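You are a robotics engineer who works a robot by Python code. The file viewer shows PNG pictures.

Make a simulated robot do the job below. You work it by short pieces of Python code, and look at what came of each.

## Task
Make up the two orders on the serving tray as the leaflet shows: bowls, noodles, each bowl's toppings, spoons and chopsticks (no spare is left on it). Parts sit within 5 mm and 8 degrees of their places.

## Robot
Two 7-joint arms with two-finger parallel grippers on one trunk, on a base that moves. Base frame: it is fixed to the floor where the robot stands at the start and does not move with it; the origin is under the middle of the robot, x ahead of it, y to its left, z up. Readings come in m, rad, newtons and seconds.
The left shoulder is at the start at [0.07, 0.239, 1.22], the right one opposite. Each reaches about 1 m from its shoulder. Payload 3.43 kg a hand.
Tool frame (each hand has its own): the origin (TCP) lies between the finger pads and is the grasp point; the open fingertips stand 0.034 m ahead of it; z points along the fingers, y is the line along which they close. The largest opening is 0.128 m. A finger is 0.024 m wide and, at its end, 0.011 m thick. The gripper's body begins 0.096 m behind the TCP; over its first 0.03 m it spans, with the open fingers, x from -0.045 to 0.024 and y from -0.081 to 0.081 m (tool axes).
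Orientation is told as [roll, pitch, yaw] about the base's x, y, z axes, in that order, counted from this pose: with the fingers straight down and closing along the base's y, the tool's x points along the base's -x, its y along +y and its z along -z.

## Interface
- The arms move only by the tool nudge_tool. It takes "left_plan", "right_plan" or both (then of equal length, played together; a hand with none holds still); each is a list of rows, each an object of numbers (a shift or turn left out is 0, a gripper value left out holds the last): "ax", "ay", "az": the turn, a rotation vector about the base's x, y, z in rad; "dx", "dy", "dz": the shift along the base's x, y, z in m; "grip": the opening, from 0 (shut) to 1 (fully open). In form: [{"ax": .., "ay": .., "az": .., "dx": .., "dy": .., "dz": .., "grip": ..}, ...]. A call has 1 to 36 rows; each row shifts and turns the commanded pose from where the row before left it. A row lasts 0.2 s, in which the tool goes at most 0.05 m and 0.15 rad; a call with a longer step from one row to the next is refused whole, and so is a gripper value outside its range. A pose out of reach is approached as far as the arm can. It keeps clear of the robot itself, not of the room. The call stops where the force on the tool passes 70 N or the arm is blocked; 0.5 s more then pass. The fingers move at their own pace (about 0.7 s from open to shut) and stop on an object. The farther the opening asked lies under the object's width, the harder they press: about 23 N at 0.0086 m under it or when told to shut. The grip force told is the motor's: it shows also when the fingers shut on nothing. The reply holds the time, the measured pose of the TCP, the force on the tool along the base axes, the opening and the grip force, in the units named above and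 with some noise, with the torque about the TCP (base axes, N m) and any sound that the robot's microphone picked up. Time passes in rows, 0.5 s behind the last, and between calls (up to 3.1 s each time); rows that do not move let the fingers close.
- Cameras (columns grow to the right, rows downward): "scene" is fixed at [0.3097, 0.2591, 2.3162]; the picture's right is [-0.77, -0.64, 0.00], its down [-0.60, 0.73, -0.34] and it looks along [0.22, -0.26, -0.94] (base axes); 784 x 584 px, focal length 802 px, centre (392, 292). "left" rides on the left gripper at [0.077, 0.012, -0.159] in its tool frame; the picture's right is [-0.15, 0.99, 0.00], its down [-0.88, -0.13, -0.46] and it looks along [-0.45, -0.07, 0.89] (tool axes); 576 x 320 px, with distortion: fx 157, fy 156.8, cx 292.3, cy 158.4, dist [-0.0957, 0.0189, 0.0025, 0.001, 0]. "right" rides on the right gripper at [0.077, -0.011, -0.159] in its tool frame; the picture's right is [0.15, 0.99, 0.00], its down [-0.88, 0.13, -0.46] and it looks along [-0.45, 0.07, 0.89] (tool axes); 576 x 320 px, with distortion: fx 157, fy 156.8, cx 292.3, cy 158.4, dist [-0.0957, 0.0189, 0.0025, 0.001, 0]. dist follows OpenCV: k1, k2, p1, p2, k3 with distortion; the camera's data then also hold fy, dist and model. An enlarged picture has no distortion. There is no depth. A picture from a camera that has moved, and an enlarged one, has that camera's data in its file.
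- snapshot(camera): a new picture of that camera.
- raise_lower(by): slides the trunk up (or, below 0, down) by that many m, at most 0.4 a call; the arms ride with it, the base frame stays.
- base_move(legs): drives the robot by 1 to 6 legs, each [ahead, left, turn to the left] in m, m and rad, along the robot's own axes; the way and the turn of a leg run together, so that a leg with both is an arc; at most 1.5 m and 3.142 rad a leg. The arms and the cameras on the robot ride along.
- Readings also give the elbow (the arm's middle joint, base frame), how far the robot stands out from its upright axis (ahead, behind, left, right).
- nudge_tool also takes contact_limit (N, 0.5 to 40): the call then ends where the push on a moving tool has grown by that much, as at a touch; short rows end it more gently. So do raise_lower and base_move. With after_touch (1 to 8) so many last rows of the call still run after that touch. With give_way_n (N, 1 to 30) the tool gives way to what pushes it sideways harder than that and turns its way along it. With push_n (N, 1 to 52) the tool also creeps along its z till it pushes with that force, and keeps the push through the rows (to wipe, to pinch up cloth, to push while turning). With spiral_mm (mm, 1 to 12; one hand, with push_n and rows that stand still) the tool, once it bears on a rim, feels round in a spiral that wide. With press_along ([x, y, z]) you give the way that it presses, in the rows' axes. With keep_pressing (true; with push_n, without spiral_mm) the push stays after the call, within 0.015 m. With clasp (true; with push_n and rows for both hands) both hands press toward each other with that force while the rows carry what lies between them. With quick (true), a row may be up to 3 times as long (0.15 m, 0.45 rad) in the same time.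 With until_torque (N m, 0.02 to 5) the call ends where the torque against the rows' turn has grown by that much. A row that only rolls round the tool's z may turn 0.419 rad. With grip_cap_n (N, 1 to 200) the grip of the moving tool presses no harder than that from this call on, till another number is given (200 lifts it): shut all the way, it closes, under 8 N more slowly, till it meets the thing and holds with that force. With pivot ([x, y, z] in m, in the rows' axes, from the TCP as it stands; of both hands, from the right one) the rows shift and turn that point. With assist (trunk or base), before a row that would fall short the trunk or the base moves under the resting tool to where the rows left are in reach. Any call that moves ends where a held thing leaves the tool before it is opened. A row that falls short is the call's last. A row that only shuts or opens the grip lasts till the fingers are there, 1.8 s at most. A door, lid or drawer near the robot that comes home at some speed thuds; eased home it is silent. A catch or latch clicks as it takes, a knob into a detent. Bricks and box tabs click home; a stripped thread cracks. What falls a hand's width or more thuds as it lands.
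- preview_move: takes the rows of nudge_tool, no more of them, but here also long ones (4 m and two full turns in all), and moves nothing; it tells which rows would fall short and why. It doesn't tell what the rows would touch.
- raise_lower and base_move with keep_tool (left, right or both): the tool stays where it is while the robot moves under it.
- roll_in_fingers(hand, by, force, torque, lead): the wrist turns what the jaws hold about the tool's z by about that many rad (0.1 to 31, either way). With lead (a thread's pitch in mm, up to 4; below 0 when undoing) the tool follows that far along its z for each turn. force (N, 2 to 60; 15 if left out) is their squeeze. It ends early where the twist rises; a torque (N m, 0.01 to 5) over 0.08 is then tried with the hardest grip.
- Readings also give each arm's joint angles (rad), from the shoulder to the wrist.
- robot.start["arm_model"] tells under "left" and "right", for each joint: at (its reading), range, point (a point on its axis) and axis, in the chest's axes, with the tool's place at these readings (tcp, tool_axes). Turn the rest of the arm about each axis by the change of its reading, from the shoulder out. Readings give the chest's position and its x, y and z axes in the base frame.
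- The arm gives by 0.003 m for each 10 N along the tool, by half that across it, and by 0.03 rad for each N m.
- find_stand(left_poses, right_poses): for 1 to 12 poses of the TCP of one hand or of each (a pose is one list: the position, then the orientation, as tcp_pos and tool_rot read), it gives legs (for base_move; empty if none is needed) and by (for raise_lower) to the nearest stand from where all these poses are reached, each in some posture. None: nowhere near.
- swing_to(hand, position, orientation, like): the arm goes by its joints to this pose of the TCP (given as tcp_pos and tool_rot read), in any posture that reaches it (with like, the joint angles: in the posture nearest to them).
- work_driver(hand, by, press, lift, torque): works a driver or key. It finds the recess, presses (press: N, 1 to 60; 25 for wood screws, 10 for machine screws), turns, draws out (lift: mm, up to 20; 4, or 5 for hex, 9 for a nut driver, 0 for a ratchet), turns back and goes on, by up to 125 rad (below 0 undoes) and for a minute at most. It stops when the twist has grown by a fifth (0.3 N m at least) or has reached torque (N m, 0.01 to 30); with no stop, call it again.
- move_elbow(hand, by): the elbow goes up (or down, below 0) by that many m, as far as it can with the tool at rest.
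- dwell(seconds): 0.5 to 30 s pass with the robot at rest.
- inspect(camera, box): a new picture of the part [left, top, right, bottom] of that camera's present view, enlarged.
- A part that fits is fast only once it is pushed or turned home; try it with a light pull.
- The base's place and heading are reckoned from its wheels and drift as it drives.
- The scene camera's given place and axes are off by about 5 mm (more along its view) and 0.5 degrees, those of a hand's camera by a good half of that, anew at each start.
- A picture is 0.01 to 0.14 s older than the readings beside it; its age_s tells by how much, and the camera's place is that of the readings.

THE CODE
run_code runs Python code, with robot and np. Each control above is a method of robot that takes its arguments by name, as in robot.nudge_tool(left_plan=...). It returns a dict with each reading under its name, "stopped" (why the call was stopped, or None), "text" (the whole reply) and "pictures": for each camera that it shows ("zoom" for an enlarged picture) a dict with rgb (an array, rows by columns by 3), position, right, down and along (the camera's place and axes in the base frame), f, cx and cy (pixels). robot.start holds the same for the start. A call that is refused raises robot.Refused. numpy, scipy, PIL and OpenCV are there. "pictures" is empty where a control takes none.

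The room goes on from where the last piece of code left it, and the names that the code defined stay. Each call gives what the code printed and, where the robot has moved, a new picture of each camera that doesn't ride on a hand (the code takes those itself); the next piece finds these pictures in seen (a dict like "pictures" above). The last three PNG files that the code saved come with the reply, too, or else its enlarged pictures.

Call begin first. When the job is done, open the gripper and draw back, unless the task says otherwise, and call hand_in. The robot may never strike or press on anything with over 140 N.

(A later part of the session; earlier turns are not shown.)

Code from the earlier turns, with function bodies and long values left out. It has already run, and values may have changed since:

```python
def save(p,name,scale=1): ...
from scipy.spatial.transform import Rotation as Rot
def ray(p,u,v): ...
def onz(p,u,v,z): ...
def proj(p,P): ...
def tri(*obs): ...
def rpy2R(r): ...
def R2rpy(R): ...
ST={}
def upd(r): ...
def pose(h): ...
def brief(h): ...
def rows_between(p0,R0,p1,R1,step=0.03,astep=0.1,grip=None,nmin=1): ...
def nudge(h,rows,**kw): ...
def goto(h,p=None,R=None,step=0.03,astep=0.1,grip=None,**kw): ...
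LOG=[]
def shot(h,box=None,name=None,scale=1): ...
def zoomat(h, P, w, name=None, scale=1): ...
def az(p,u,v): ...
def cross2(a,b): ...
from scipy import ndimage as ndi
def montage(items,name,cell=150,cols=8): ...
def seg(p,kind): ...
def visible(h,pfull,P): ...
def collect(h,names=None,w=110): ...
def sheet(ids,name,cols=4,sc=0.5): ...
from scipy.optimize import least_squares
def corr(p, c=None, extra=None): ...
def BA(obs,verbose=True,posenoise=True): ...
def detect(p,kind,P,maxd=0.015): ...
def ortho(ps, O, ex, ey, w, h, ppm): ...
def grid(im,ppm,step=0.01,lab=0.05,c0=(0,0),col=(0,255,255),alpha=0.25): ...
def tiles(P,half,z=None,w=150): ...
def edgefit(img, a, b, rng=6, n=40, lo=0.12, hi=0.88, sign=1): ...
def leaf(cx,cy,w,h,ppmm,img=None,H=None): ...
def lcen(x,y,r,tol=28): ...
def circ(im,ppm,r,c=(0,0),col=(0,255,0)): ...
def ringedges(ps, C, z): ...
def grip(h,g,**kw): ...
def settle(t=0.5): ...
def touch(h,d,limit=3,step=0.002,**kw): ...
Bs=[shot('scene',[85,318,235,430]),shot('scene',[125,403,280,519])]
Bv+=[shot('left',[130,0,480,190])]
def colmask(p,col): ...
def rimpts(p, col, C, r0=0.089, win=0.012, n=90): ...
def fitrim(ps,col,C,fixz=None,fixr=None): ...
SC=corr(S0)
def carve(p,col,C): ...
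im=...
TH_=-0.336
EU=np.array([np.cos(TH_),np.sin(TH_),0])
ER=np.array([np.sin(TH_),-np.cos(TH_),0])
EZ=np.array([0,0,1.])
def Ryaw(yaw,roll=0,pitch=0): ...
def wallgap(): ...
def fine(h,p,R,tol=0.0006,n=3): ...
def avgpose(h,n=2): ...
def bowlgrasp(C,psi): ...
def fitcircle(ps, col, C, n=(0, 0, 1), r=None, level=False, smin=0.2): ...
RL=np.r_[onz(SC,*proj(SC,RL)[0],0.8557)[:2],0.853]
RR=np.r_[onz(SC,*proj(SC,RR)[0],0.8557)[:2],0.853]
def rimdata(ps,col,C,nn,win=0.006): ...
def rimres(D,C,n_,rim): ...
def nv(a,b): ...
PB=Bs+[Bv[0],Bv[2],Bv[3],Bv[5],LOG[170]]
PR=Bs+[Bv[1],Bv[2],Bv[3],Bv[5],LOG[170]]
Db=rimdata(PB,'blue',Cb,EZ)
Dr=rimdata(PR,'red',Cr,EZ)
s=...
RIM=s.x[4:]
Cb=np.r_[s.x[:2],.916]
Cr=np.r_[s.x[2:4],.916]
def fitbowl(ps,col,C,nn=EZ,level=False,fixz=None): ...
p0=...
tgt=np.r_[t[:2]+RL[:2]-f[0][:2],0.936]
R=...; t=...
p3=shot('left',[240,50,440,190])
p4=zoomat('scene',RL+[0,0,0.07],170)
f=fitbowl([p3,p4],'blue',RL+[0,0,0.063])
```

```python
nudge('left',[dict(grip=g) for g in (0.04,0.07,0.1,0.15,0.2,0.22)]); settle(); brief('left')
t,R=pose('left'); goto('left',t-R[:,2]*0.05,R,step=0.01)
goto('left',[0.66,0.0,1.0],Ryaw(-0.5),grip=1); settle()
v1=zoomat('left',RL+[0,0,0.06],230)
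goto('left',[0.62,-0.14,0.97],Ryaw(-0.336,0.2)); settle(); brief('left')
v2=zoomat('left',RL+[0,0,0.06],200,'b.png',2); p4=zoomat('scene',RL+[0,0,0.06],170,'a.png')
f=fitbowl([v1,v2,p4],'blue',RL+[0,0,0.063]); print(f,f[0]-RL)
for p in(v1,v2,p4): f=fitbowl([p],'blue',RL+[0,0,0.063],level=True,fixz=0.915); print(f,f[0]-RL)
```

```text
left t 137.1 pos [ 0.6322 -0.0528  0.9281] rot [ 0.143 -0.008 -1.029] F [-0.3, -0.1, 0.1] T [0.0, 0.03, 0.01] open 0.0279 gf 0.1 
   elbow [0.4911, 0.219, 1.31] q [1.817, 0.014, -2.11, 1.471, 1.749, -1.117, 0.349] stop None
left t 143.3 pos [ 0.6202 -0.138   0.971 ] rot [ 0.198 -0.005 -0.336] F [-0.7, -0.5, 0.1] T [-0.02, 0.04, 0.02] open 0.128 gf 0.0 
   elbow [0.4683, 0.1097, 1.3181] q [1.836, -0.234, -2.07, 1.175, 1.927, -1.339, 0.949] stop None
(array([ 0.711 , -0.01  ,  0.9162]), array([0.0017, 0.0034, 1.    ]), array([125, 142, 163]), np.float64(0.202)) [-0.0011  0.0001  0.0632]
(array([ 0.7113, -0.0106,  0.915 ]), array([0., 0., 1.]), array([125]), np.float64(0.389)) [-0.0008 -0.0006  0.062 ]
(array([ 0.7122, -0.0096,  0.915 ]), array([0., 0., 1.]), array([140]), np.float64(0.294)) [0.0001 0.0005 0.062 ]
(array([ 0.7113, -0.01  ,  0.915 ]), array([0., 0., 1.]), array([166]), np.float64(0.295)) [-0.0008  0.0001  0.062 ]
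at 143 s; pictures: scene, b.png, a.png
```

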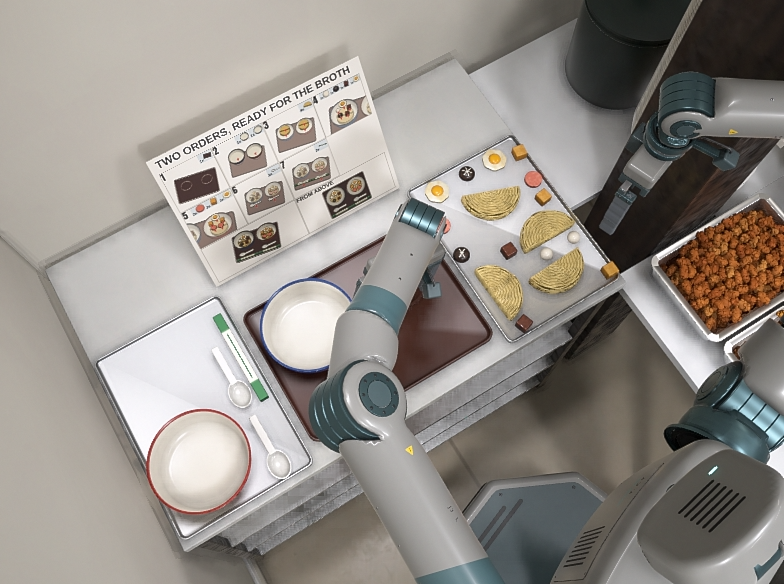

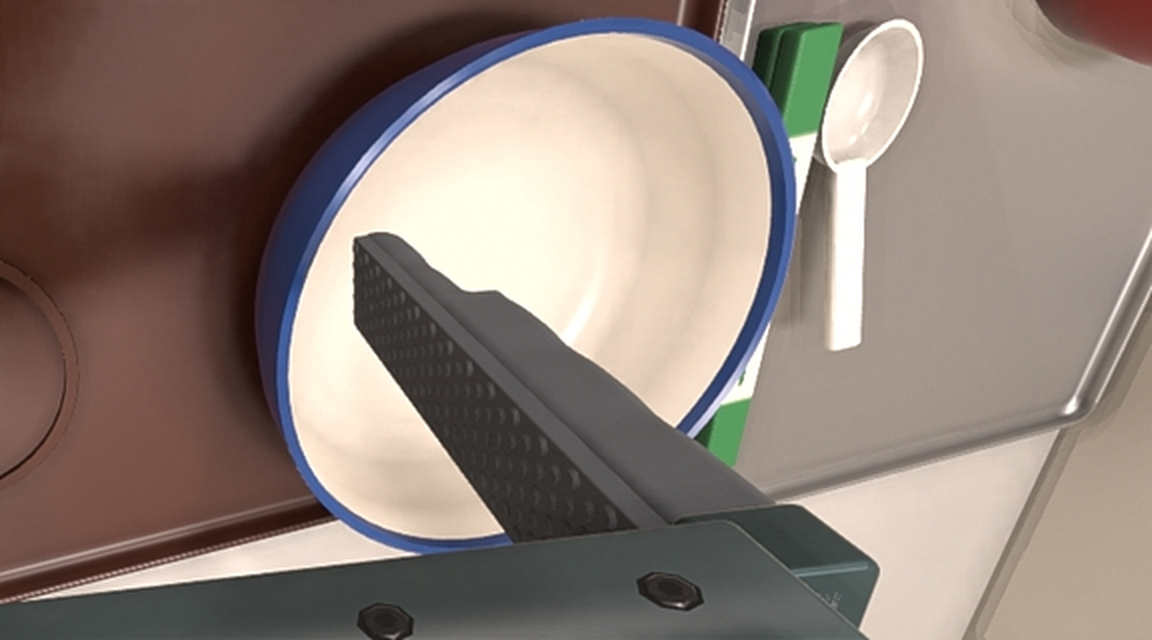

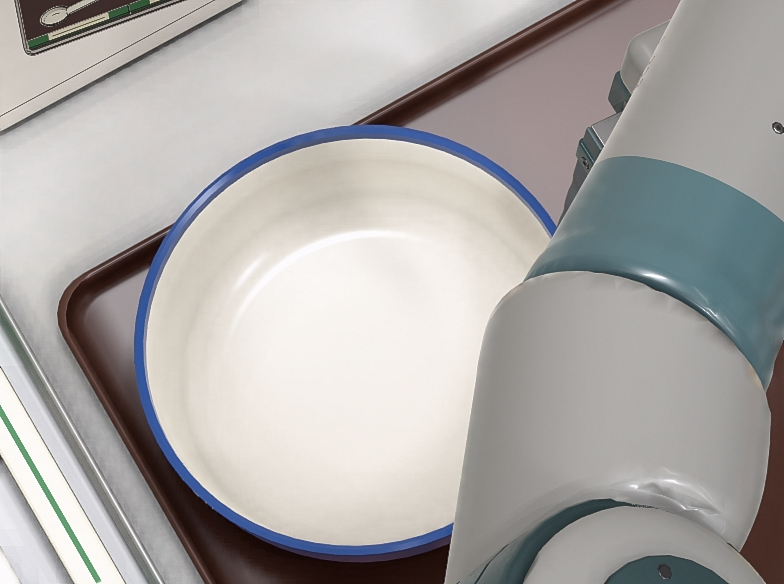

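```python
BL=np.array([0.7112,-0.0100,0.916])
goto('left',[0.66,0.02,1.0],Ryaw(-0.336,0.14),grip=0.25); upd(robot.move_elbow(hand='left',by=0.06)); brief('left')
p4=shot('scene',[125,403,280,519]); f=fitbowl([p4],'red',Cr,level=True,fixz=0.916); print(f,Cr)
G,RG=bowlgrasp(Cr,-0.336); print(G)
goto('left',[0.66,0.12,1.0],RG); print(wallgap())
goto('left',G+[0,0,0.06],RG); brief('left'); print(wallgap())
print(fine('left',G-RG[:,2]*0.035,RG))
r=goto('left',G,RG,step=0.005,contact_limit=4); print(fine('left',G,RG)); brief('left'); print(wallgap())
pr0=shot('left',[240,50,440,190],'l.png',2)
f=fitbowl([pr0],'red',Cr); print(f,pr0['R'].T@(f[0]-pr0['tcp']),pr0['R'].T@f[1])
```

```text
left t 146.3 pos [0.6585 0.0187 0.9993] rot [ 0.147 -0.001 -0.337] F [0.6, -0.5, 0.1] T [0.01, 0.0, 0.0] open 0.0324 gf 0.0 
   elbow [0.4549, 0.2124, 1.4045] q [2.068, -0.003, -2.381, 1.422, 2.187, -1.063, 0.703] stop None
(array([0.6938, 0.2973, 0.916 ]), array([0., 0., 1.]), array([151]), np.float64(0.251)) [0.6934 0.2968 0.916 ]
[0.6636 0.2114 0.9277]
0.082
left t 149.1 pos [0.6624 0.2122 0.9863] rot [ 0.136 -0.002 -0.337] F [0.2, 0.3, -0.2] T [0.0, 0.02, -0.01] open 0.0324 gf 0.0 
   elbow [0.4394, 0.4203, 1.3455] q [1.932, 0.499, -2.157, 1.611, 1.777, -1.25, 0.656] stop None
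0.018
(array([-0.0003, -0.0004, -0.0005]), array([-0.0028,  0.0042, -0.    ]))
(array([ 0.001 , -0.001 ,  0.0008]), array([0.0045, 0.0037, 0.002 ]))
left t 161.3 pos [0.664  0.2099 0.9285] rot [ 0.139  0.005 -0.328] F [0.4, 0.2, 1.0] T [-0.05, -0.01, -0.03] open 0.0324 gf 0.1 
   elbow [0.456, 0.4139, 1.3053] q [1.833, 0.482, -2.168, 1.583, 1.705, -1.196, 0.693] stop None
0.019
(array([0.6951, 0.2966, 0.9168]), array([0.0021, 0.0041, 1.    ]), array([163]), np.float64(0.198)) [-0.0016  0.0896  0.0243] [ 0.0044  0.1431 -0.9897]
at 161 s; pictures: scene, l.png
```

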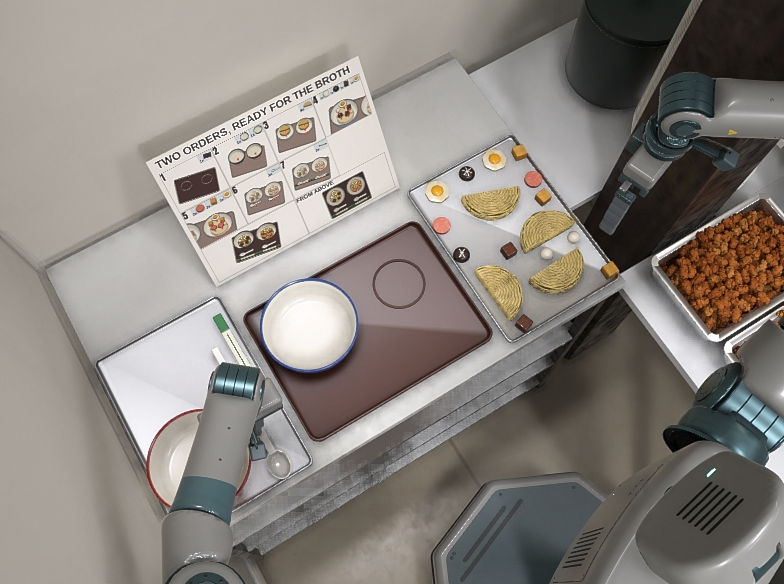

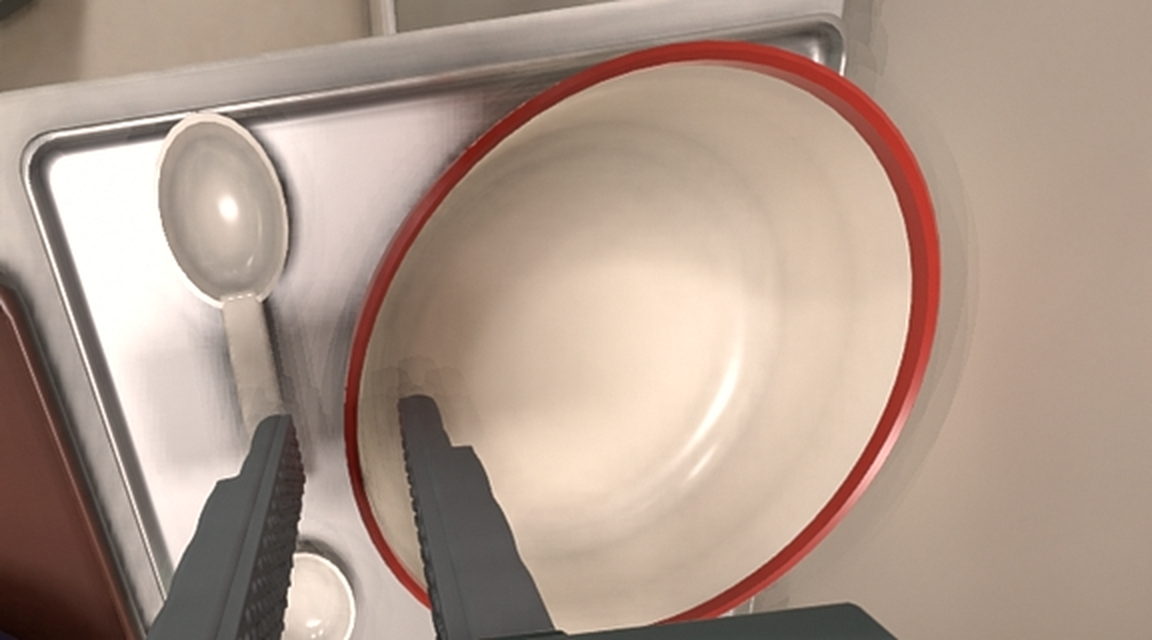

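```python
upd(robot.move_elbow(hand='left',by=0.07)); brief('left'); print(wallgap())
print(fine('left',G+[0,0.001,0],RG,tol=0.001,n=2))
nudge('left',[dict(grip=g) for g in (0.2,0.16,0.12,0.09,0.06,0.03,0.0)]+[dict(grip=0.0)]*2); settle(1); brief('left')
goto('left',G+[0,0,0.015],RG,step=0.004); settle(1); brief('left')
goto('left',G+ER*0.015+[0,0,0.09],RG,step=0.012); settle(1); brief('left'); print(wallgap())
p0=shot('left',[240,50,440,190],'l.png',2)
f=fitbowl([p0],'red',p0['tcp']+p0['R']@[-0.002,0.087,0.024]); print(f,p0['R'].T@(f[0]-p0['tcp']),p0['R'].T@f[1])
```

```text
left t 162.7 pos [0.664  0.2099 0.9287] rot [ 0.138  0.005 -0.328] F [0.6, 0.0, -0.1] T [0.04, 0.03, 0.01] open 0.0324 gf 0.0 
   elbow [0.4547, 0.3547, 1.3774] q [2.021, 0.309, -2.545, 1.585, 1.998, -0.901, 0.595] stop None
0.075
(array([-0.0016, -0.0008,  0.0006]), array([-0.0028,  0.001 ,  0.002 ]))
left t 169.7 pos [0.662  0.2123 0.9271] rot [ 0.137 -0.001 -0.338] F [1.2, -1.4, 0.4] T [-0.14, 0.03, -0.02] open 0.0053 gf 22.8 
   elbow [0.4532, 0.3638, 1.3782] q [2.012, 0.335, -2.519, 1.604, 1.955, -0.911, 0.613] stop None
left t 172.1 pos [0.6642 0.2113 0.9434] rot [ 0.142  0.004 -0.336] F [-1.7, -0.4, -2.6] T [-0.16, 0.06, 0.0] open 0.0053 gf 22.5 
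   elbow [0.4492, 0.3834, 1.3616] q [1.981, 0.394, -2.395, 1.599, 1.876, -1.031, 0.639] stop None
left t 175.3 pos [0.6587 0.1962 1.0156] rot [ 0.14  -0.009 -0.336] F [0.1, -0.4, -2.2] T [-0.16, 0.07, -0.01] open 0.0053 gf 22.9 
   elbow [0.4395, 0.4138, 1.3661] q [1.983, 0.48, -2.149, 1.628, 1.813, -1.272, 0.677] stop None
0.024
(array([0.688 , 0.281 , 1.0056]), array([-0.0111, -0.0002,  0.9999]), array([157]), np.float64(0.116)) [0.0004 0.0874 0.0224] [ 0.0014  0.1357 -0.9907]
at 175 s; pictures: scene, l.png
```

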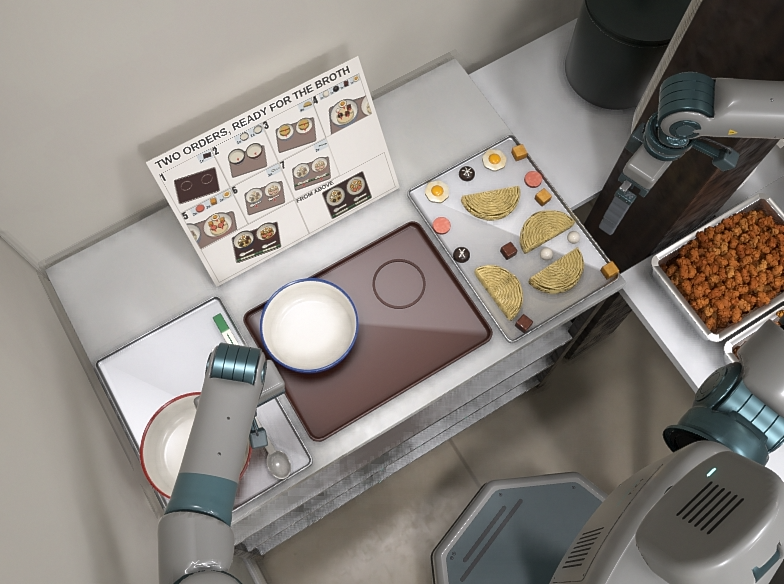

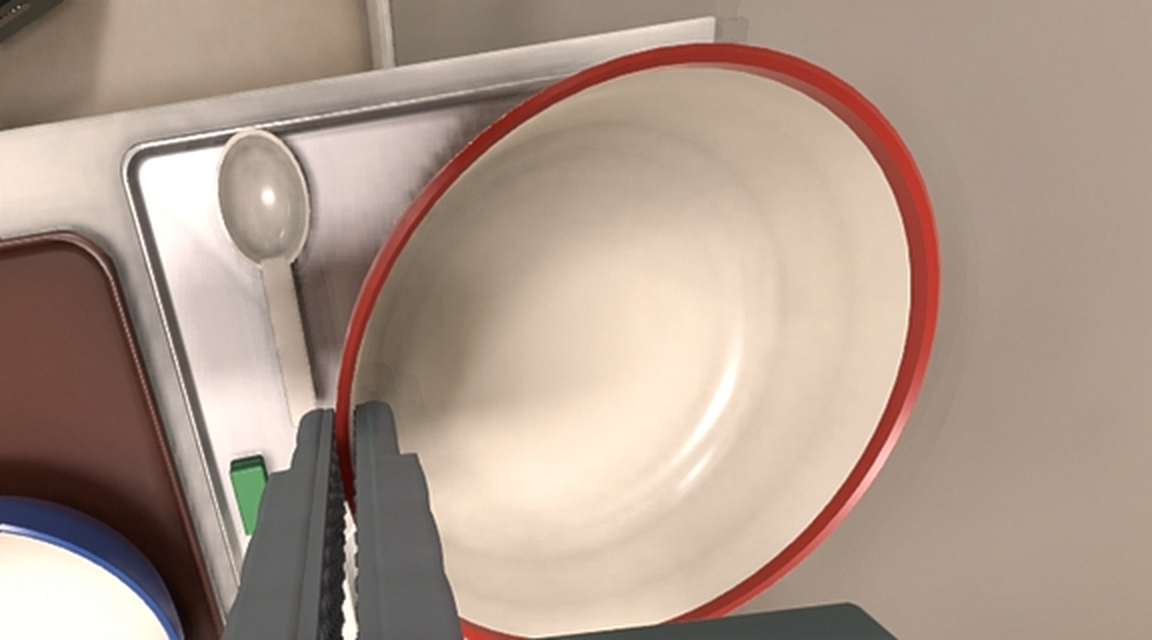

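```python
inh=p0['R'].T@(f[0]-p0['tcp'])
RP=Ryaw(-1.4,0.137)
goto('left',[0.60,0.0,1.02],Ryaw(-0.85,0.137),step=0.015); brief('left')
tp=RR+[0,0,0.063]-RP@inh
goto('left',[tp[0],tp[1],1.02],RP,step=0.015); goto('left',tp+[0,0,0.012],RP,step=0.012); print(fine('left',tp+[0,0,0.012],RP,tol=0.001,n=2)); brief('left')
p3=shot('left',[240,50,440,190],'l.png'); p4=zoomat('scene',RR+[0,0,0.07],170,'a.png')
for ps in([p3],[p3,p4]):
    f=fitbowl(ps,'red',RR+[0,0,0.075]); print(f,f[0]-RR)
```

```text
left t 178.7 pos [0.5994 0.001  1.0205] rot [ 0.137  0.006 -0.844] F [-1.3, -0.7, -2.3] T [-0.1, 0.14, 0.0] open 0.0053 gf 23.0 
   elbow [0.4727, 0.2851, 1.3683] q [1.948, 0.173, -2.0, 1.67, 1.806, -1.271, 0.543] stop None
(array([-0.0007, -0.0007,  0.0003]), array([0.0015, 0.0033, 0.005 ]))
left t 188.0 pos [ 0.5588 -0.2106  0.9385] rot [ 0.139  0.003 -1.398] F [0.0, 0.2, -2.6] T [-0.03, 0.19, -0.02] open 0.0053 gf 22.7 
   elbow [0.4727, 0.1, 1.2882] q [1.763, -0.26, -1.962, 1.342, 1.719, -1.215, 0.164] stop None
(array([ 0.6463, -0.1958,  0.9274]), array([-0.0142, -0.0073,  0.9999]), array([155]), np.float64(0.187)) [-0.0013 -0.0006  0.0744]
(array([ 0.6471, -0.1953,  0.9266]), array([-0.016 ,  0.0004,  0.9999]), array([160, 127]), np.float64(0.219)) [-0.0005 -0.0001  0.0736]
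at 188 s; pictures: scene, l.png, a.png
```

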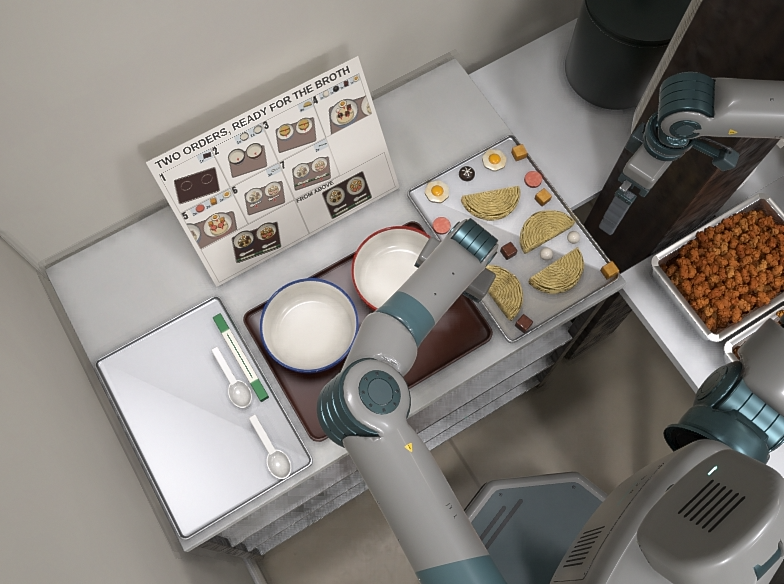

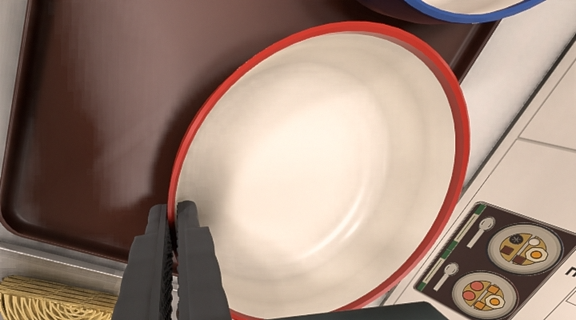

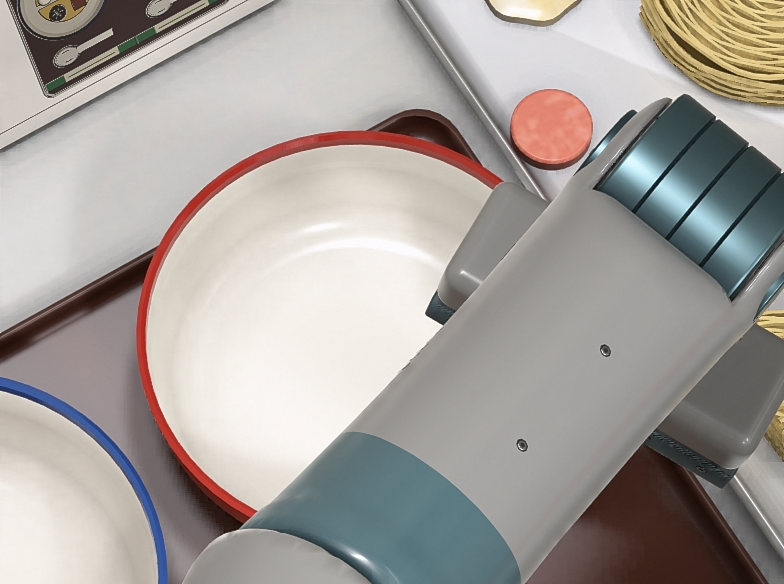

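```python
nudge('left',[dict(dz=-0.0015)]*5)
for i in range(7):
    nudge('left',[dict(dz=-0.001)]); settle(1.5); t,R=pose('left'); print(t,ST['left_ft_force'],ST['left_ft_torque'])
    if ST['left_ft_force'][2]>-0.6: break
nudge('left',[dict(grip=g) for g in (0.04,0.07,0.1,0.15,0.2,0.22)]); settle(); brief('left')
t,R=pose('left'); goto('left',t-R[:,2]*0.05,R,step=0.01)
goto('left',[0.62,-0.16,1.0],Ryaw(-0.5),grip=1); settle()
v1=zoomat('left',RR+[0,0,0.06],230)
goto('left',[0.62,-0.02,1.0],Ryaw(-0.336)); settle(); brief('left')
v2=zoomat('left',RR+[0,0,0.06],200,'b.png',2); p4=zoomat('scene',RR+[0,0,0.06],170,'a.png')
f=fitbowl([v1,v2,p4],'red',RR+[0,0,0.063]); print(f,f[0]-RR)
for p in(v1,v2,p4): f=fitbowl([p],'red',RR+[0,0,0.063],level=True,fixz=0.916); print(f,f[0]-RR)
```

```text
[ 0.559  -0.2116  0.932 ] [1.0, 0.1, -2.7] [-0.03, 0.2, -0.03]
[ 0.5591 -0.2112  0.9297] [-0.1, -0.2, -1.6] [-0.03, 0.17, -0.02]
[ 0.5587 -0.2116  0.9296] [0.2, 0.2, -1.8] [-0.03, 0.19, 0.03]
[ 0.559  -0.2109  0.9286] [-0.1, -0.4, -2.1] [-0.1, 0.18, 0.01]
[ 0.558  -0.2099  0.9268] [-1.1, 0.6, -2.2] [-0.03, 0.19, 0.01]
[ 0.5582 -0.2107  0.9275] [1.1, -1.0, 0.7] [-0.04, 0.03, 0.02]
left t 202.7 pos [ 0.5591 -0.2111  0.9255] rot [ 0.136  0.006 -1.397] F [-0.1, 0.4, 0.5] T [0.01, 0.02, 0.0] open 0.0284 gf 0.1 
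   elbow [0.4682, 0.0977, 1.2815] q [1.742, -0.267, -1.979, 1.328, 1.709, -1.203, 0.161] stop None
left t 209.4 pos [ 0.6205 -0.0197  0.9992] rot [ 0.     0.001 -0.33 ] F [-0.1, -0.1, -0.3] T [-0.01, -0.04, -0.01] open 0.1278 gf 0.1 
   elbow [0.4817, 0.2742, 1.3378] q [1.888, 0.154, -1.997, 1.515, 1.923, -1.232, 0.902] stop None
(array([ 0.6479, -0.1951,  0.9156]), array([0.0017, 0.004 , 1.    ]), array([206, 117, 128]), np.float64(0.207)) [0.0003 0.0001 0.0626]
(array([ 0.6477, -0.1953,  0.916 ]), array([0., 0., 1.]), array([207]), np.float64(0.196)) [ 0.0001 -0.0001  0.063 ]
(array([ 0.6481, -0.1951,  0.916 ]), array([0., 0., 1.]), array([116]), np.float64(0.197)) [0.0005 0.0001 0.063 ]
(array([ 0.6475, -0.1947,  0.916 ]), array([0., 0., 1.]), array([126]), np.float64(0.096)) [-0.0001  0.0005  0.063 ]
at 209 s; pictures: scene, b.png, a.png
```

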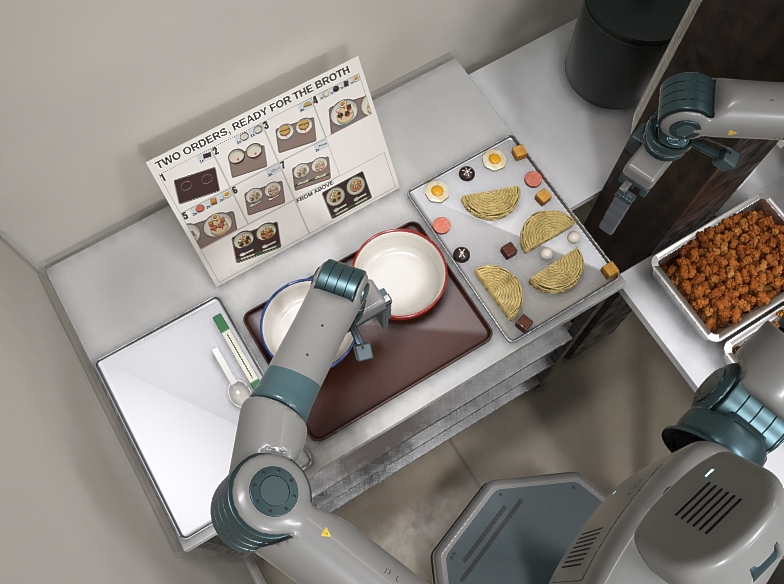

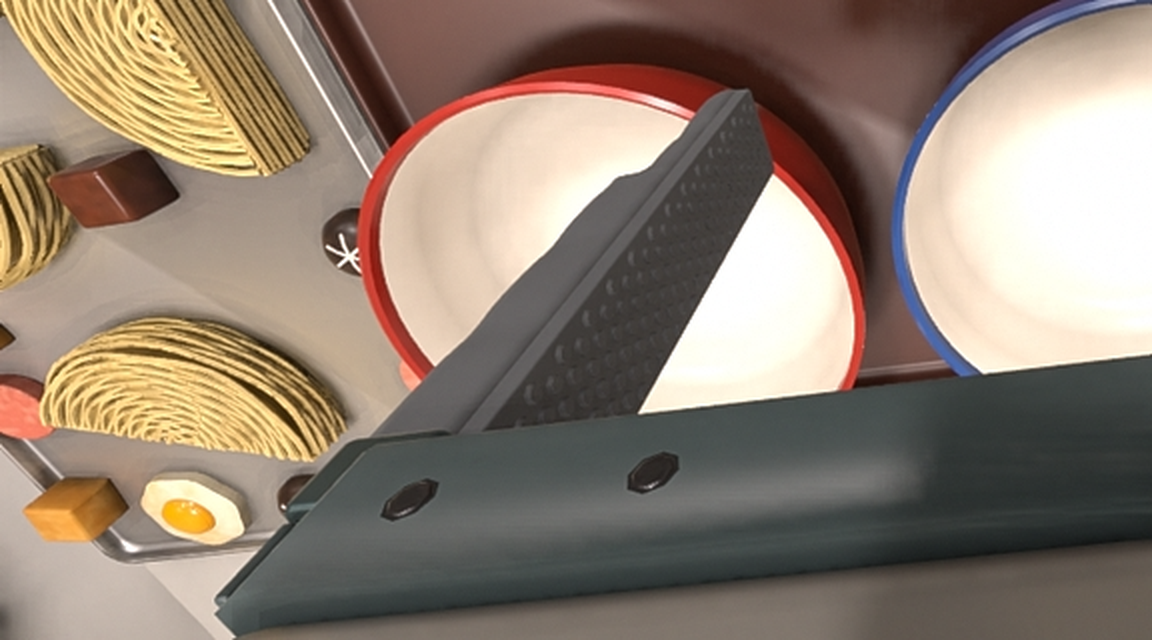

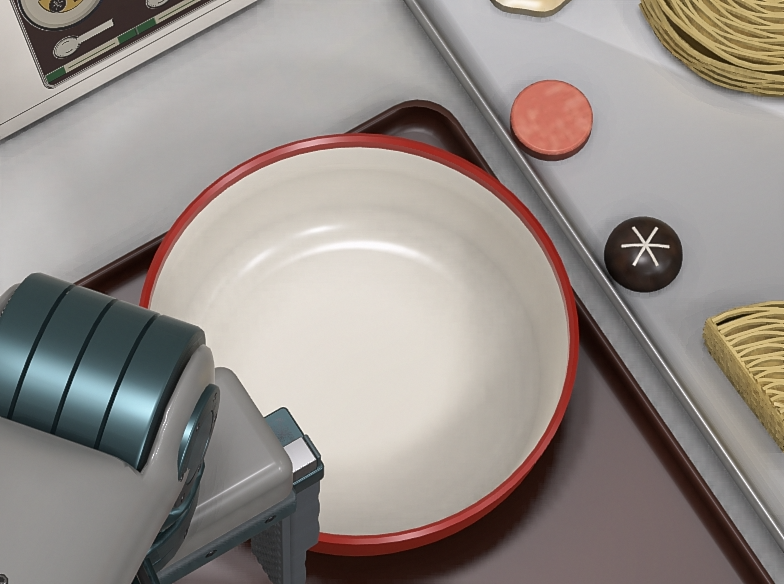

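```python
BR=np.array([0.6477,-0.1950,0.916])
R=Ryaw(TH_)
goto('left',[BL[0],BL[1],0.975],R,grip=0.3); 
for op,z0 in((0.04,0.908),(0.104,0.925),(0.118,0.93)):
    goto('left',[BL[0],BL[1],0.955],R,grip=op/0.128); goto('left',[BL[0],BL[1],z0],R,step=0.008,contact_limit=2.5); fine('left',[BL[0],BL[1],z0],R,tol=0.0008,n=2)
    r=touch('left',[0,0,-0.03],2.0,0.001); settle(); t,_=pose('left'); print(op,'tip z',t[2]-0.034,t[:2]-BL[:2],ST['left_ft_force'],ST['left_opening'])
goto('left',[BL[0],BL[1],1.0],R,step=0.015)
goto('left',[0.78,0.19,1.05],R,grip=1); brief('left'); print(wallgap())
p4=zoomat('scene',BL,170); print(fitbowl([p4],'blue',BL,level=True,fixz=0.916))
PAN=[shot('scene',[x,y,x+130,y+97]) for x in(400,510) for y in(125,205,270)]
PO=np.array([0.525,-0.445,0.87])
im=ortho(PAN,PO,ER,EU,0.32,0.44,2600); save(grid(im,2600,alpha=0.15),'a.png')
```

```text
STOPPED: stopped in row 15 (left hand): the force on the tool changed by as much as was asked; the commanded pose now lies on the row's line, as far along as the tool got
0.04 tip z 0.8627 [-0.0012  0.0007] [0.5, -1.2, 0.4] 0.04
STOPPED: stopped in row 30 (left hand): the force on the tool changed by as much as was asked; the commanded pose now lies on the row's line, as far along as the tool got
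0.104 tip z 0.8643 [ 0.0005 -0.0011] [-0.3, 0.7, 0.4] 0.1046
0.118 tip z 0.8676999999999999 [-0.0005 -0.0015] [0.2, 0.0, -1.1] 0.1142
left t 251.8 pos [0.7801 0.1893 1.0512] rot [ 0.    -0.002 -0.333] F [-0.3, -0.4, -2.2] T [0.01, 0.0, -0.01] open 0.1175 gf 0.1 
   elbow [0.4763, 0.3499, 1.3039] q [1.808, 0.328, -1.916, 0.96, 1.908, -1.48, 0.244] stop None
0.073
Traceback (most recent call last):
  File "code41", line 10, in <module>
    p4=zoomat('scene',BL,170); print(fitbowl([p4],'blue',BL,level=True,fixz=0.916))
                                     ~~~~~~~^^^^^^^^^^^^^^^^^^^^^^^^^^^^^^^^^^^^^^
  File "code33", line 36, in fitbowl
    s=least_squares(f,[*C,*(nn[:2]/nn[2])],loss='soft_l1',x_scale=0.001); C=s.x[:3].copy(); nn=EZ if level else nv(*s.x[3:5])
  File "code33", line 35, in <lambda>
    f=lambda x:np.r_[rimres(D,np.r_[x[:2],x[2] if fixz is None else fixz],EZ if level else nv(*x[3:5]),RIM),x[3:5]/0.1,(x[2]-C[2])/0.05]
                     ~~~~~~^^^^^^^^^^^^^^^^^^^^^^^^^^^^^^^^^^^^^^^^^^^^^^^^^^^^^^^^^^^^^^^^^^^^^^^^^^^^^^^^
  File "code33", line 23, in rimres
    oo,dd,kk,_=D; Ck=C+n_*rim[2*kk+1][:,None]
                          ~~~^^^^^^^^
IndexError: arrays used as indices must be of integer (or boolean) type
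at 252 s; pictures: scene, 456_zoom.png
```

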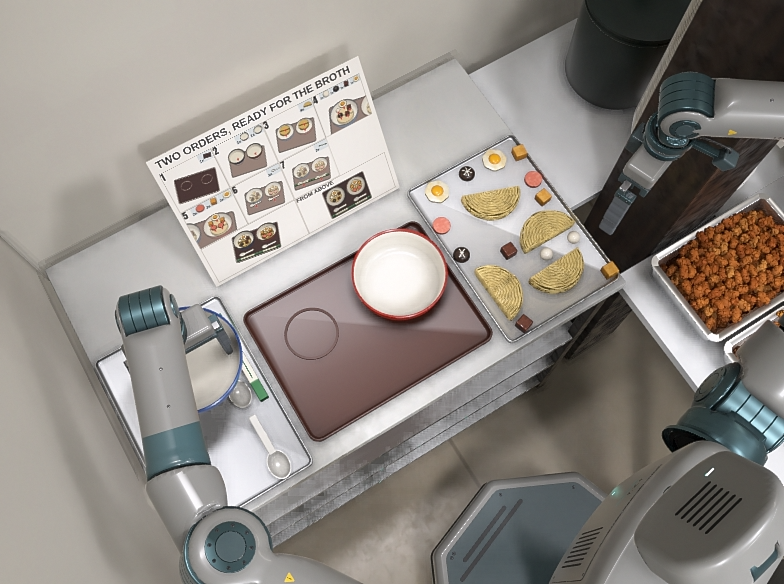

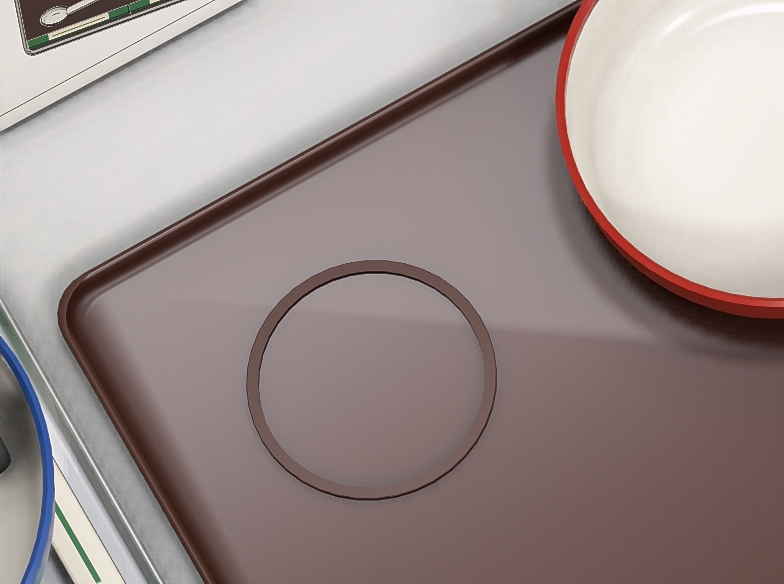

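```python
p3=shot('left',[170,40,410,200],'l.png',2); p4=shot('scene',[90,280,280,422],'a.png')
t,R=pose('left')
for ps in([p3],[p3,p4]):
    f=fitbowl(ps,'blue',t+[0,0,0.0145]); print(f,R.T@(f[0]-t),R.T@f[1])
```

```text
(array([0.7802, 0.1901, 1.0695]), array([-0.0054,  0.0104,  0.9999]), array([57]), np.float64(0.095)) [ 0.0001  0.0008 -0.0183] [ 0.0065  0.0081 -0.9999]
(array([0.7804, 0.1899, 1.0699]), array([0.0088, 0.006 , 0.9999]), array([49, 66]), np.float64(0.1)) [-0.0002  0.0007 -0.0187] [-0.0084  0.0085 -0.9999]
at 255 s; pictures: l.png, a.png
```

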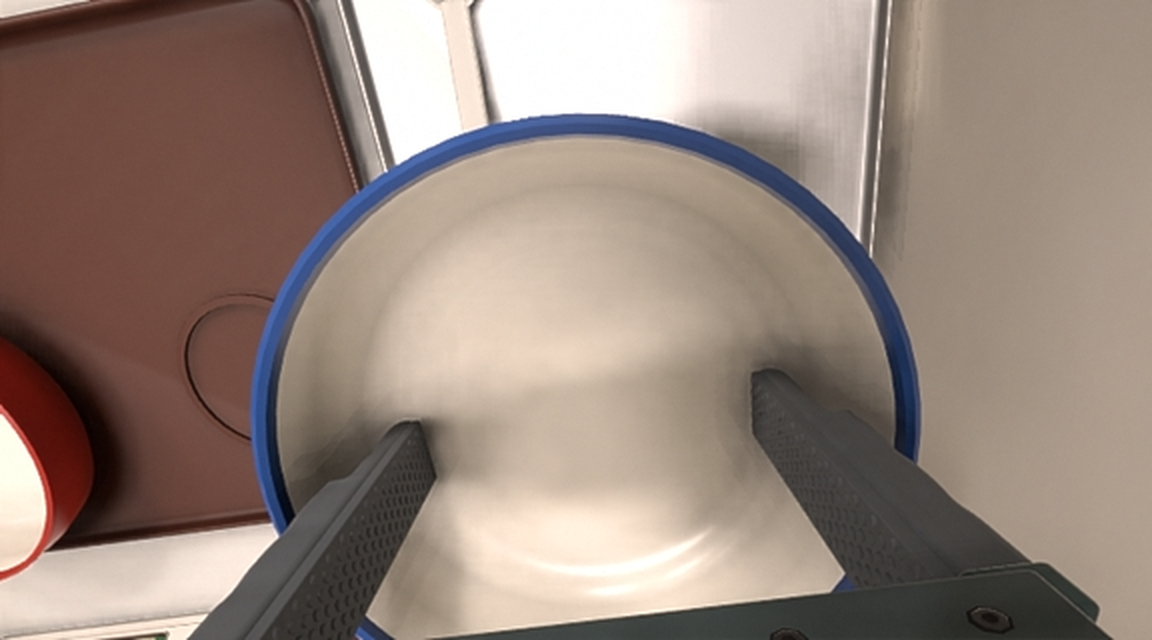

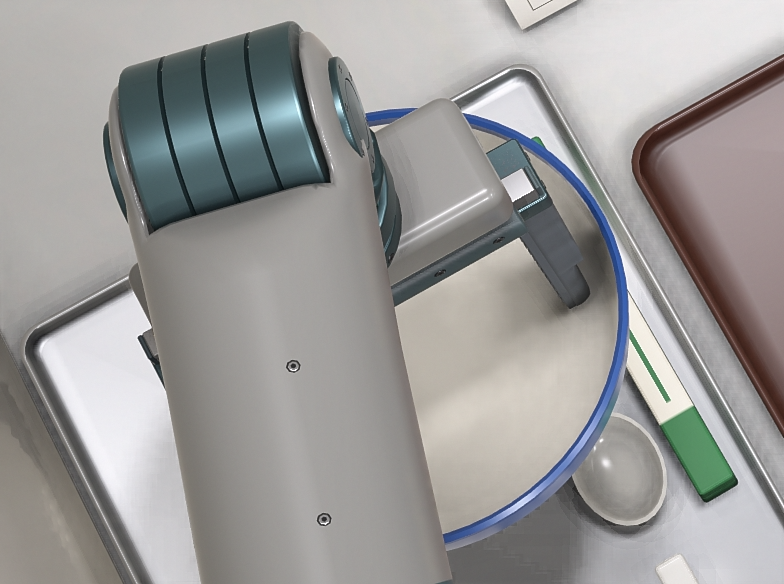

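```python
R=Ryaw(TH_)
t,R0=pose('left')
rows=rows_between(t,R0,[0.765,0.145,0.945],R,0.012)+rows_between(np.array([0.765,0.145,0.945]),R,[RL[0],RL[1]-0.0007,0.94],R,0.012)+rows_between(np.array([RL[0],RL[1]-0.0007,0.94]),R,[RL[0],RL[1]-0.0007,0.907],R,0.006)
print(len(rows)); r=nudge('left',rows); settle(); brief('left')
p3=shot('left',[170,40,410,200],'l.png',2); p4=zoomat('scene',BL,170,'a.png')
t,R=pose('left')
for ps in([p3],[p3,p4]):
    f=fitbowl(ps,'blue',t+[0,0,0.0185]); print(f,f[0]-RL)
```

```text
30
left t 264.5 pos [ 0.7121 -0.0096  0.9051] rot [ 0.001 -0.003 -0.332] F [-0.5, -0.4, -2.3] T [-0.03, 0.02, -0.01] open 0.1176 gf 0.1 
   elbow [0.4992, 0.2426, 1.2406] q [1.642, 0.075, -1.969, 1.101, 1.819, -1.253, 0.641] stop None
(array([ 0.7133, -0.0104,  0.9232]), array([ 0.0217, -0.0373,  0.9991]), array([34]), np.float64(0.102)) [ 0.0012 -0.0004  0.0702]
(array([ 0.7125, -0.0102,  0.9228]), array([-0.0105, -0.013 ,  0.9999]), array([33, 56]), np.float64(0.093)) [ 0.0004 -0.0001  0.0698]
at 266 s; pictures: scene, l.png, a.png
```

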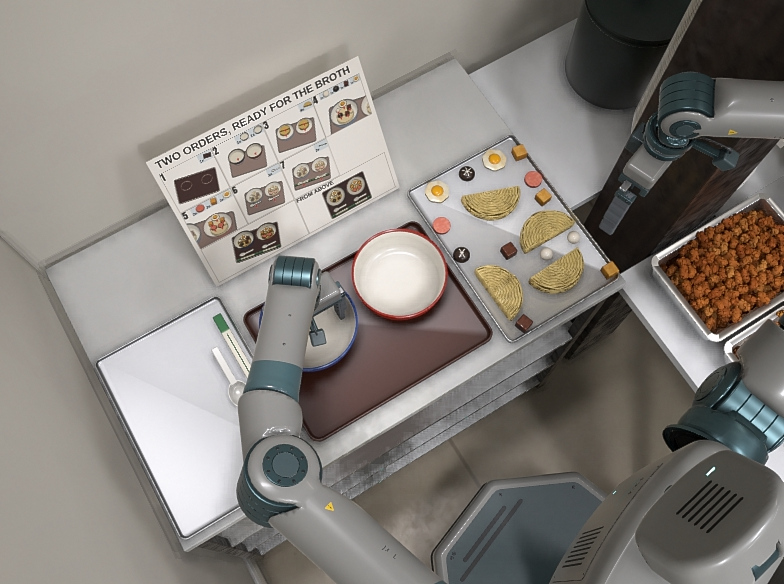

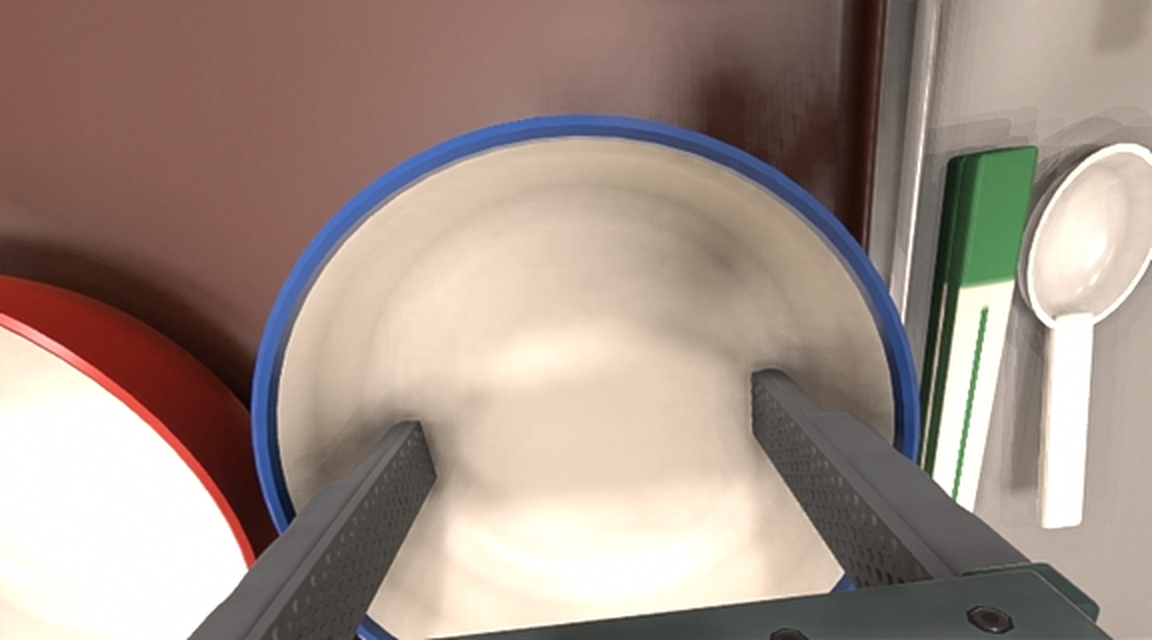

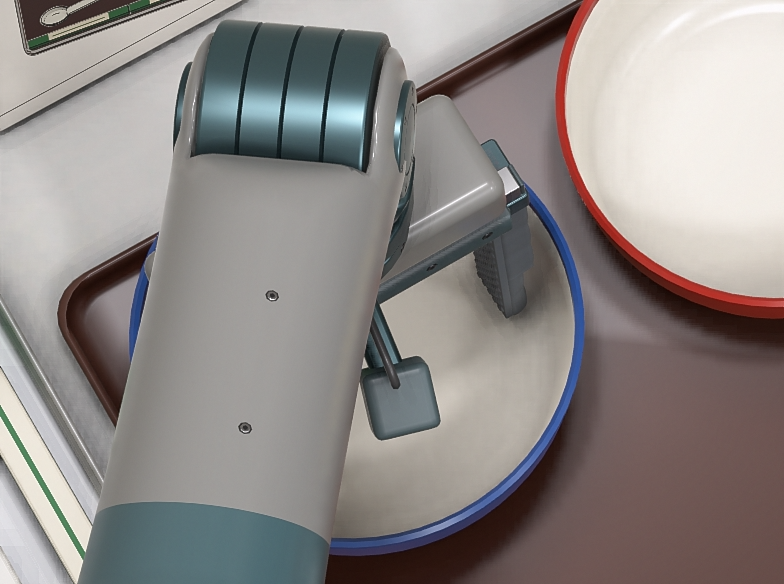

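```python
nudge('left',[dict(dz=-0.0012)]*4)
for i in range(6):
    nudge('left',[dict(dz=-0.001)]); settle(1.5); t,R=pose('left'); print(t,ST['left_ft_force'],ST['left_ft_torque'])
    if ST['left_ft_force'][2]>-0.6: break
nudge('left',[dict(grip=g) for g in (0.94,0.9,0.86,0.82,0.75,0.7,0.6)]); settle(1); brief('left')
t,R=pose('left'); goto('left',t+[0,0,0.01],R,step=0.003); settle(1.5); brief('left')
if ST['left_ft_force'][2]>-1.3:
    goto('left',t+[0,0,0.10],R,step=0.015); settle(); v1=zoomat('left',BL,230)
    goto('left',[0.78,0.19,1.05],R,grip=1); settle(); brief('left')
    p4=zoomat('scene',BL,170); v2=zoomat('left',BL,200); f=fitbowl([p4,v1,v2],'blue',BL); print(f,f[0]-RL); f=fitbowl([p4],'blue',BL,level=True,fixz=0.916); print(f,f[0]-RL)
    PAN=[shot('scene',[x,y,x+130,y+97]) for x in(400,510) for y in(125,205,270)]
    PO=np.array([0.525,-0.445,0.87])
    im=ortho(PAN,PO,ER,EU,0.32,0.44,2600); save(grid(im,2600,alpha=0.15),'a.png')
```

```text
[ 0.7125 -0.0107  0.8996] [-0.1, 0.5, -1.9] [0.0, 0.02, 0.02]
[ 0.7141 -0.0098  0.8997] [-0.6, -0.4, -1.6] [-0.03, 0.0, 0.01]
[ 0.7126 -0.01    0.899 ] [0.0, -0.3, 0.1] [-0.11, -0.02, 0.06]
left t 280.5 pos [ 0.7125 -0.0097  0.8983] rot [-0.006  0.002 -0.332] F [-1.1, -0.2, -0.1] T [-0.03, 0.03, 0.02] open 0.0773 gf 0.0 
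   elbow [0.4988, 0.2393, 1.2352] q [1.627, 0.073, -1.963, 1.086, 1.813, -1.251, 0.632] stop None
left t 283.2 pos [ 0.7126 -0.0097  0.908 ] rot [-0.005  0.002 -0.333] F [-0.1, -0.6, 0.3] T [0.02, 0.01, -0.01] open 0.0773 gf 0.0 
   elbow [0.4999, 0.2365, 1.2427] q [1.653, 0.07, -1.981, 1.091, 1.843, -1.25, 0.628] stop None
left t 288.4 pos [0.7794 0.1925 1.0486] rot [-0.008 -0.004 -0.331] F [-0.3, -0.2, -0.3] T [0.01, -0.01, 0.02] open 0.1274 gf 0.0 
   elbow [0.4768, 0.3529, 1.3038] q [1.805, 0.337, -1.908, 0.96, 1.906, -1.482, 0.241] stop None
(array([ 0.7119, -0.009 ,  0.917 ]), array([ 0.0056, -0.0002,  1.    ]), array([162, 122,  62]), np.float64(0.282)) [-0.0001  0.0011  0.064 ]
(array([ 0.7122, -0.0088,  0.916 ]), array([0., 0., 1.]), array([166]), np.float64(0.199)) [0.0001 0.0013 0.063 ]
at 288 s; pictures: scene, a.png
```

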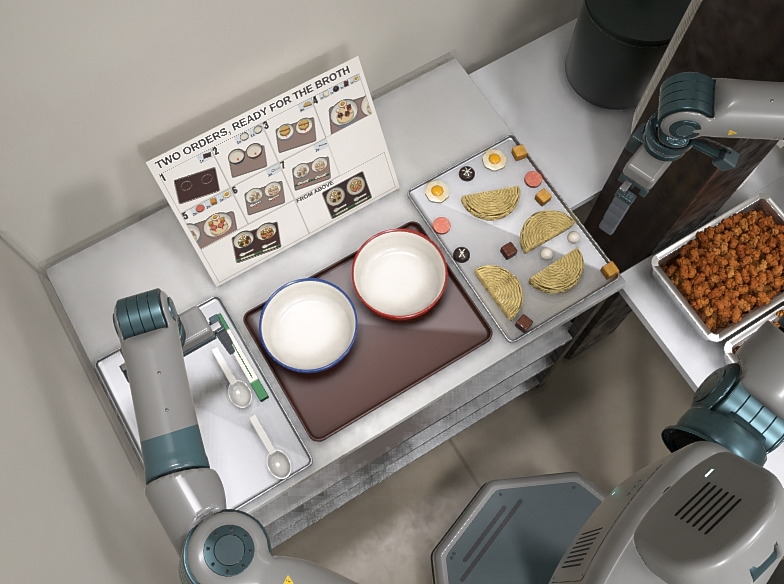

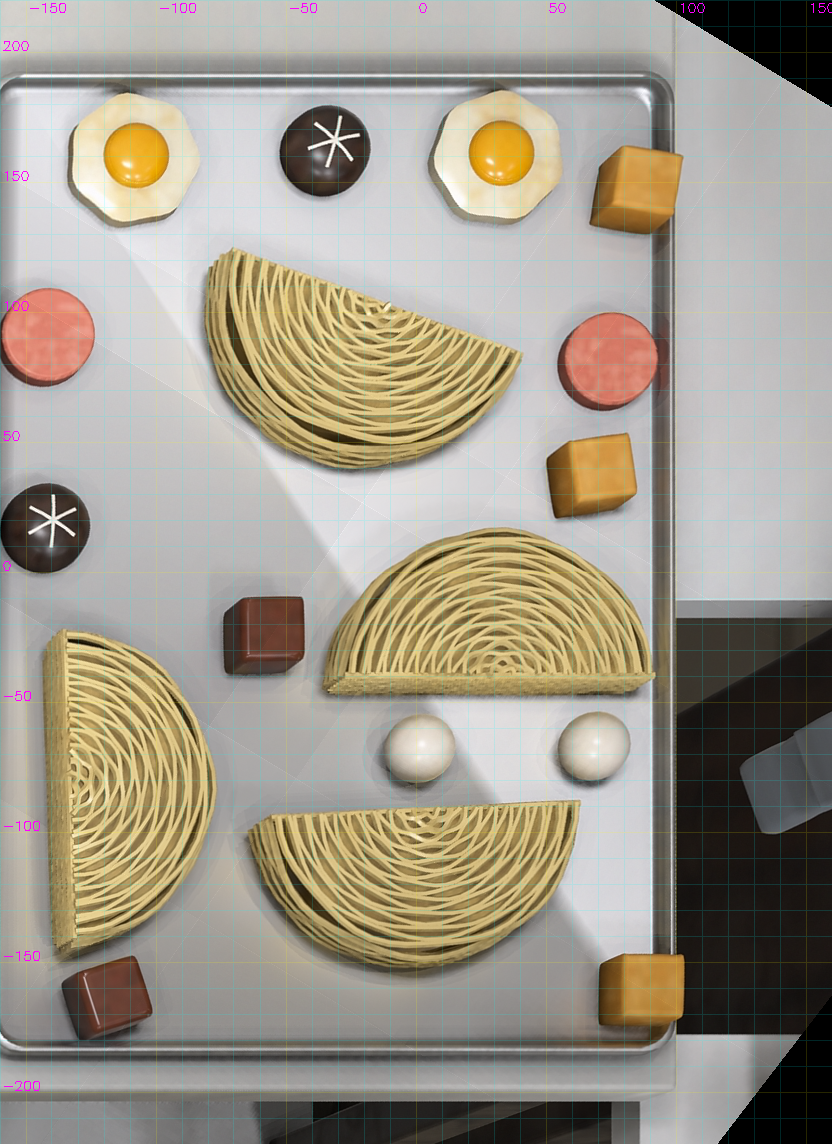

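```python
BL=np.array([0.7121,-0.0089,0.916])
AM=robot.start['arm_model']
def fk(h,q,chest=None):
    m=AM[h]; Rm=np.eye(3); tm=np.zeros(3); pts=[]
    for i in range(7):
        p=np.array(m['point'][i]); a=np.array(m['axis'][i]); a=a/np.linalg.norm(a)
        pts.append(Rm@p+tm)
        Ri=Rot.from_rotvec(a*(q[i]-m['at'][i])).as_matrix()
        tm=Rm@(p-Ri@p)+tm; Rm=Rm@Ri
    tcp=Rm@np.array(m['tcp'])+tm; Rt=Rm@np.array(m['tool_axes']).T
    C=np.array(ST['chest position']); A=np.array(ST['chest axes']).T
    return np.array(pts)@A.T+C, A@tcp+C, A@Rt
for h in('left','right'):
    pts,tcp,Rt=fk(h,ST[h+'_joint angles']); print(h,tcp-pose(h)[0],pts[3]-ST[h+'_elbow'],Rot.from_matrix(Rt@pose(h)[1].T).as_rotvec())
print(pts, np.linalg.norm(np.diff(pts,axis=0),axis=1))
print(proj(SC,[[0.07,-0.67,1.22],[0.0,-0.75,1.22],[0.15,-0.75,1.22]]))
save(np.vstack([LOG[58]['rgb'],LOG[62]['rgb']]),'a.png',2)
p=shot('right',None,'r.png',2)
```

```text
left [-0.003   0.0028  0.0033] [-0.0011  0.0012 -0.0001] [-0.0024 -0.0039  0.0002]
right [-0.0046  0.0039  0.002 ] [ 0.0008  0.0036 -0.0028] [-0.0005 -0.003  -0.0007]
[[ 0.07   -0.1613  1.2186]
 [ 0.07   -0.2375  1.2186]
 [ 0.0605 -0.346   1.2869]
 [ 0.0708 -0.5989  1.451 ]
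 [ 0.1798 -0.5707  1.4493]
 [ 0.3774 -0.4625  1.4096]
 [ 0.3775 -0.4625  1.3546]] [0.0762 0.1286 0.3017 0.1126 0.2288 0.055 ]
[[889.2017 199.422 ]
 [954.2078 189.5353]
 [866.8388 135.7756]]
at 288 s; pictures: a.png, r.png
```

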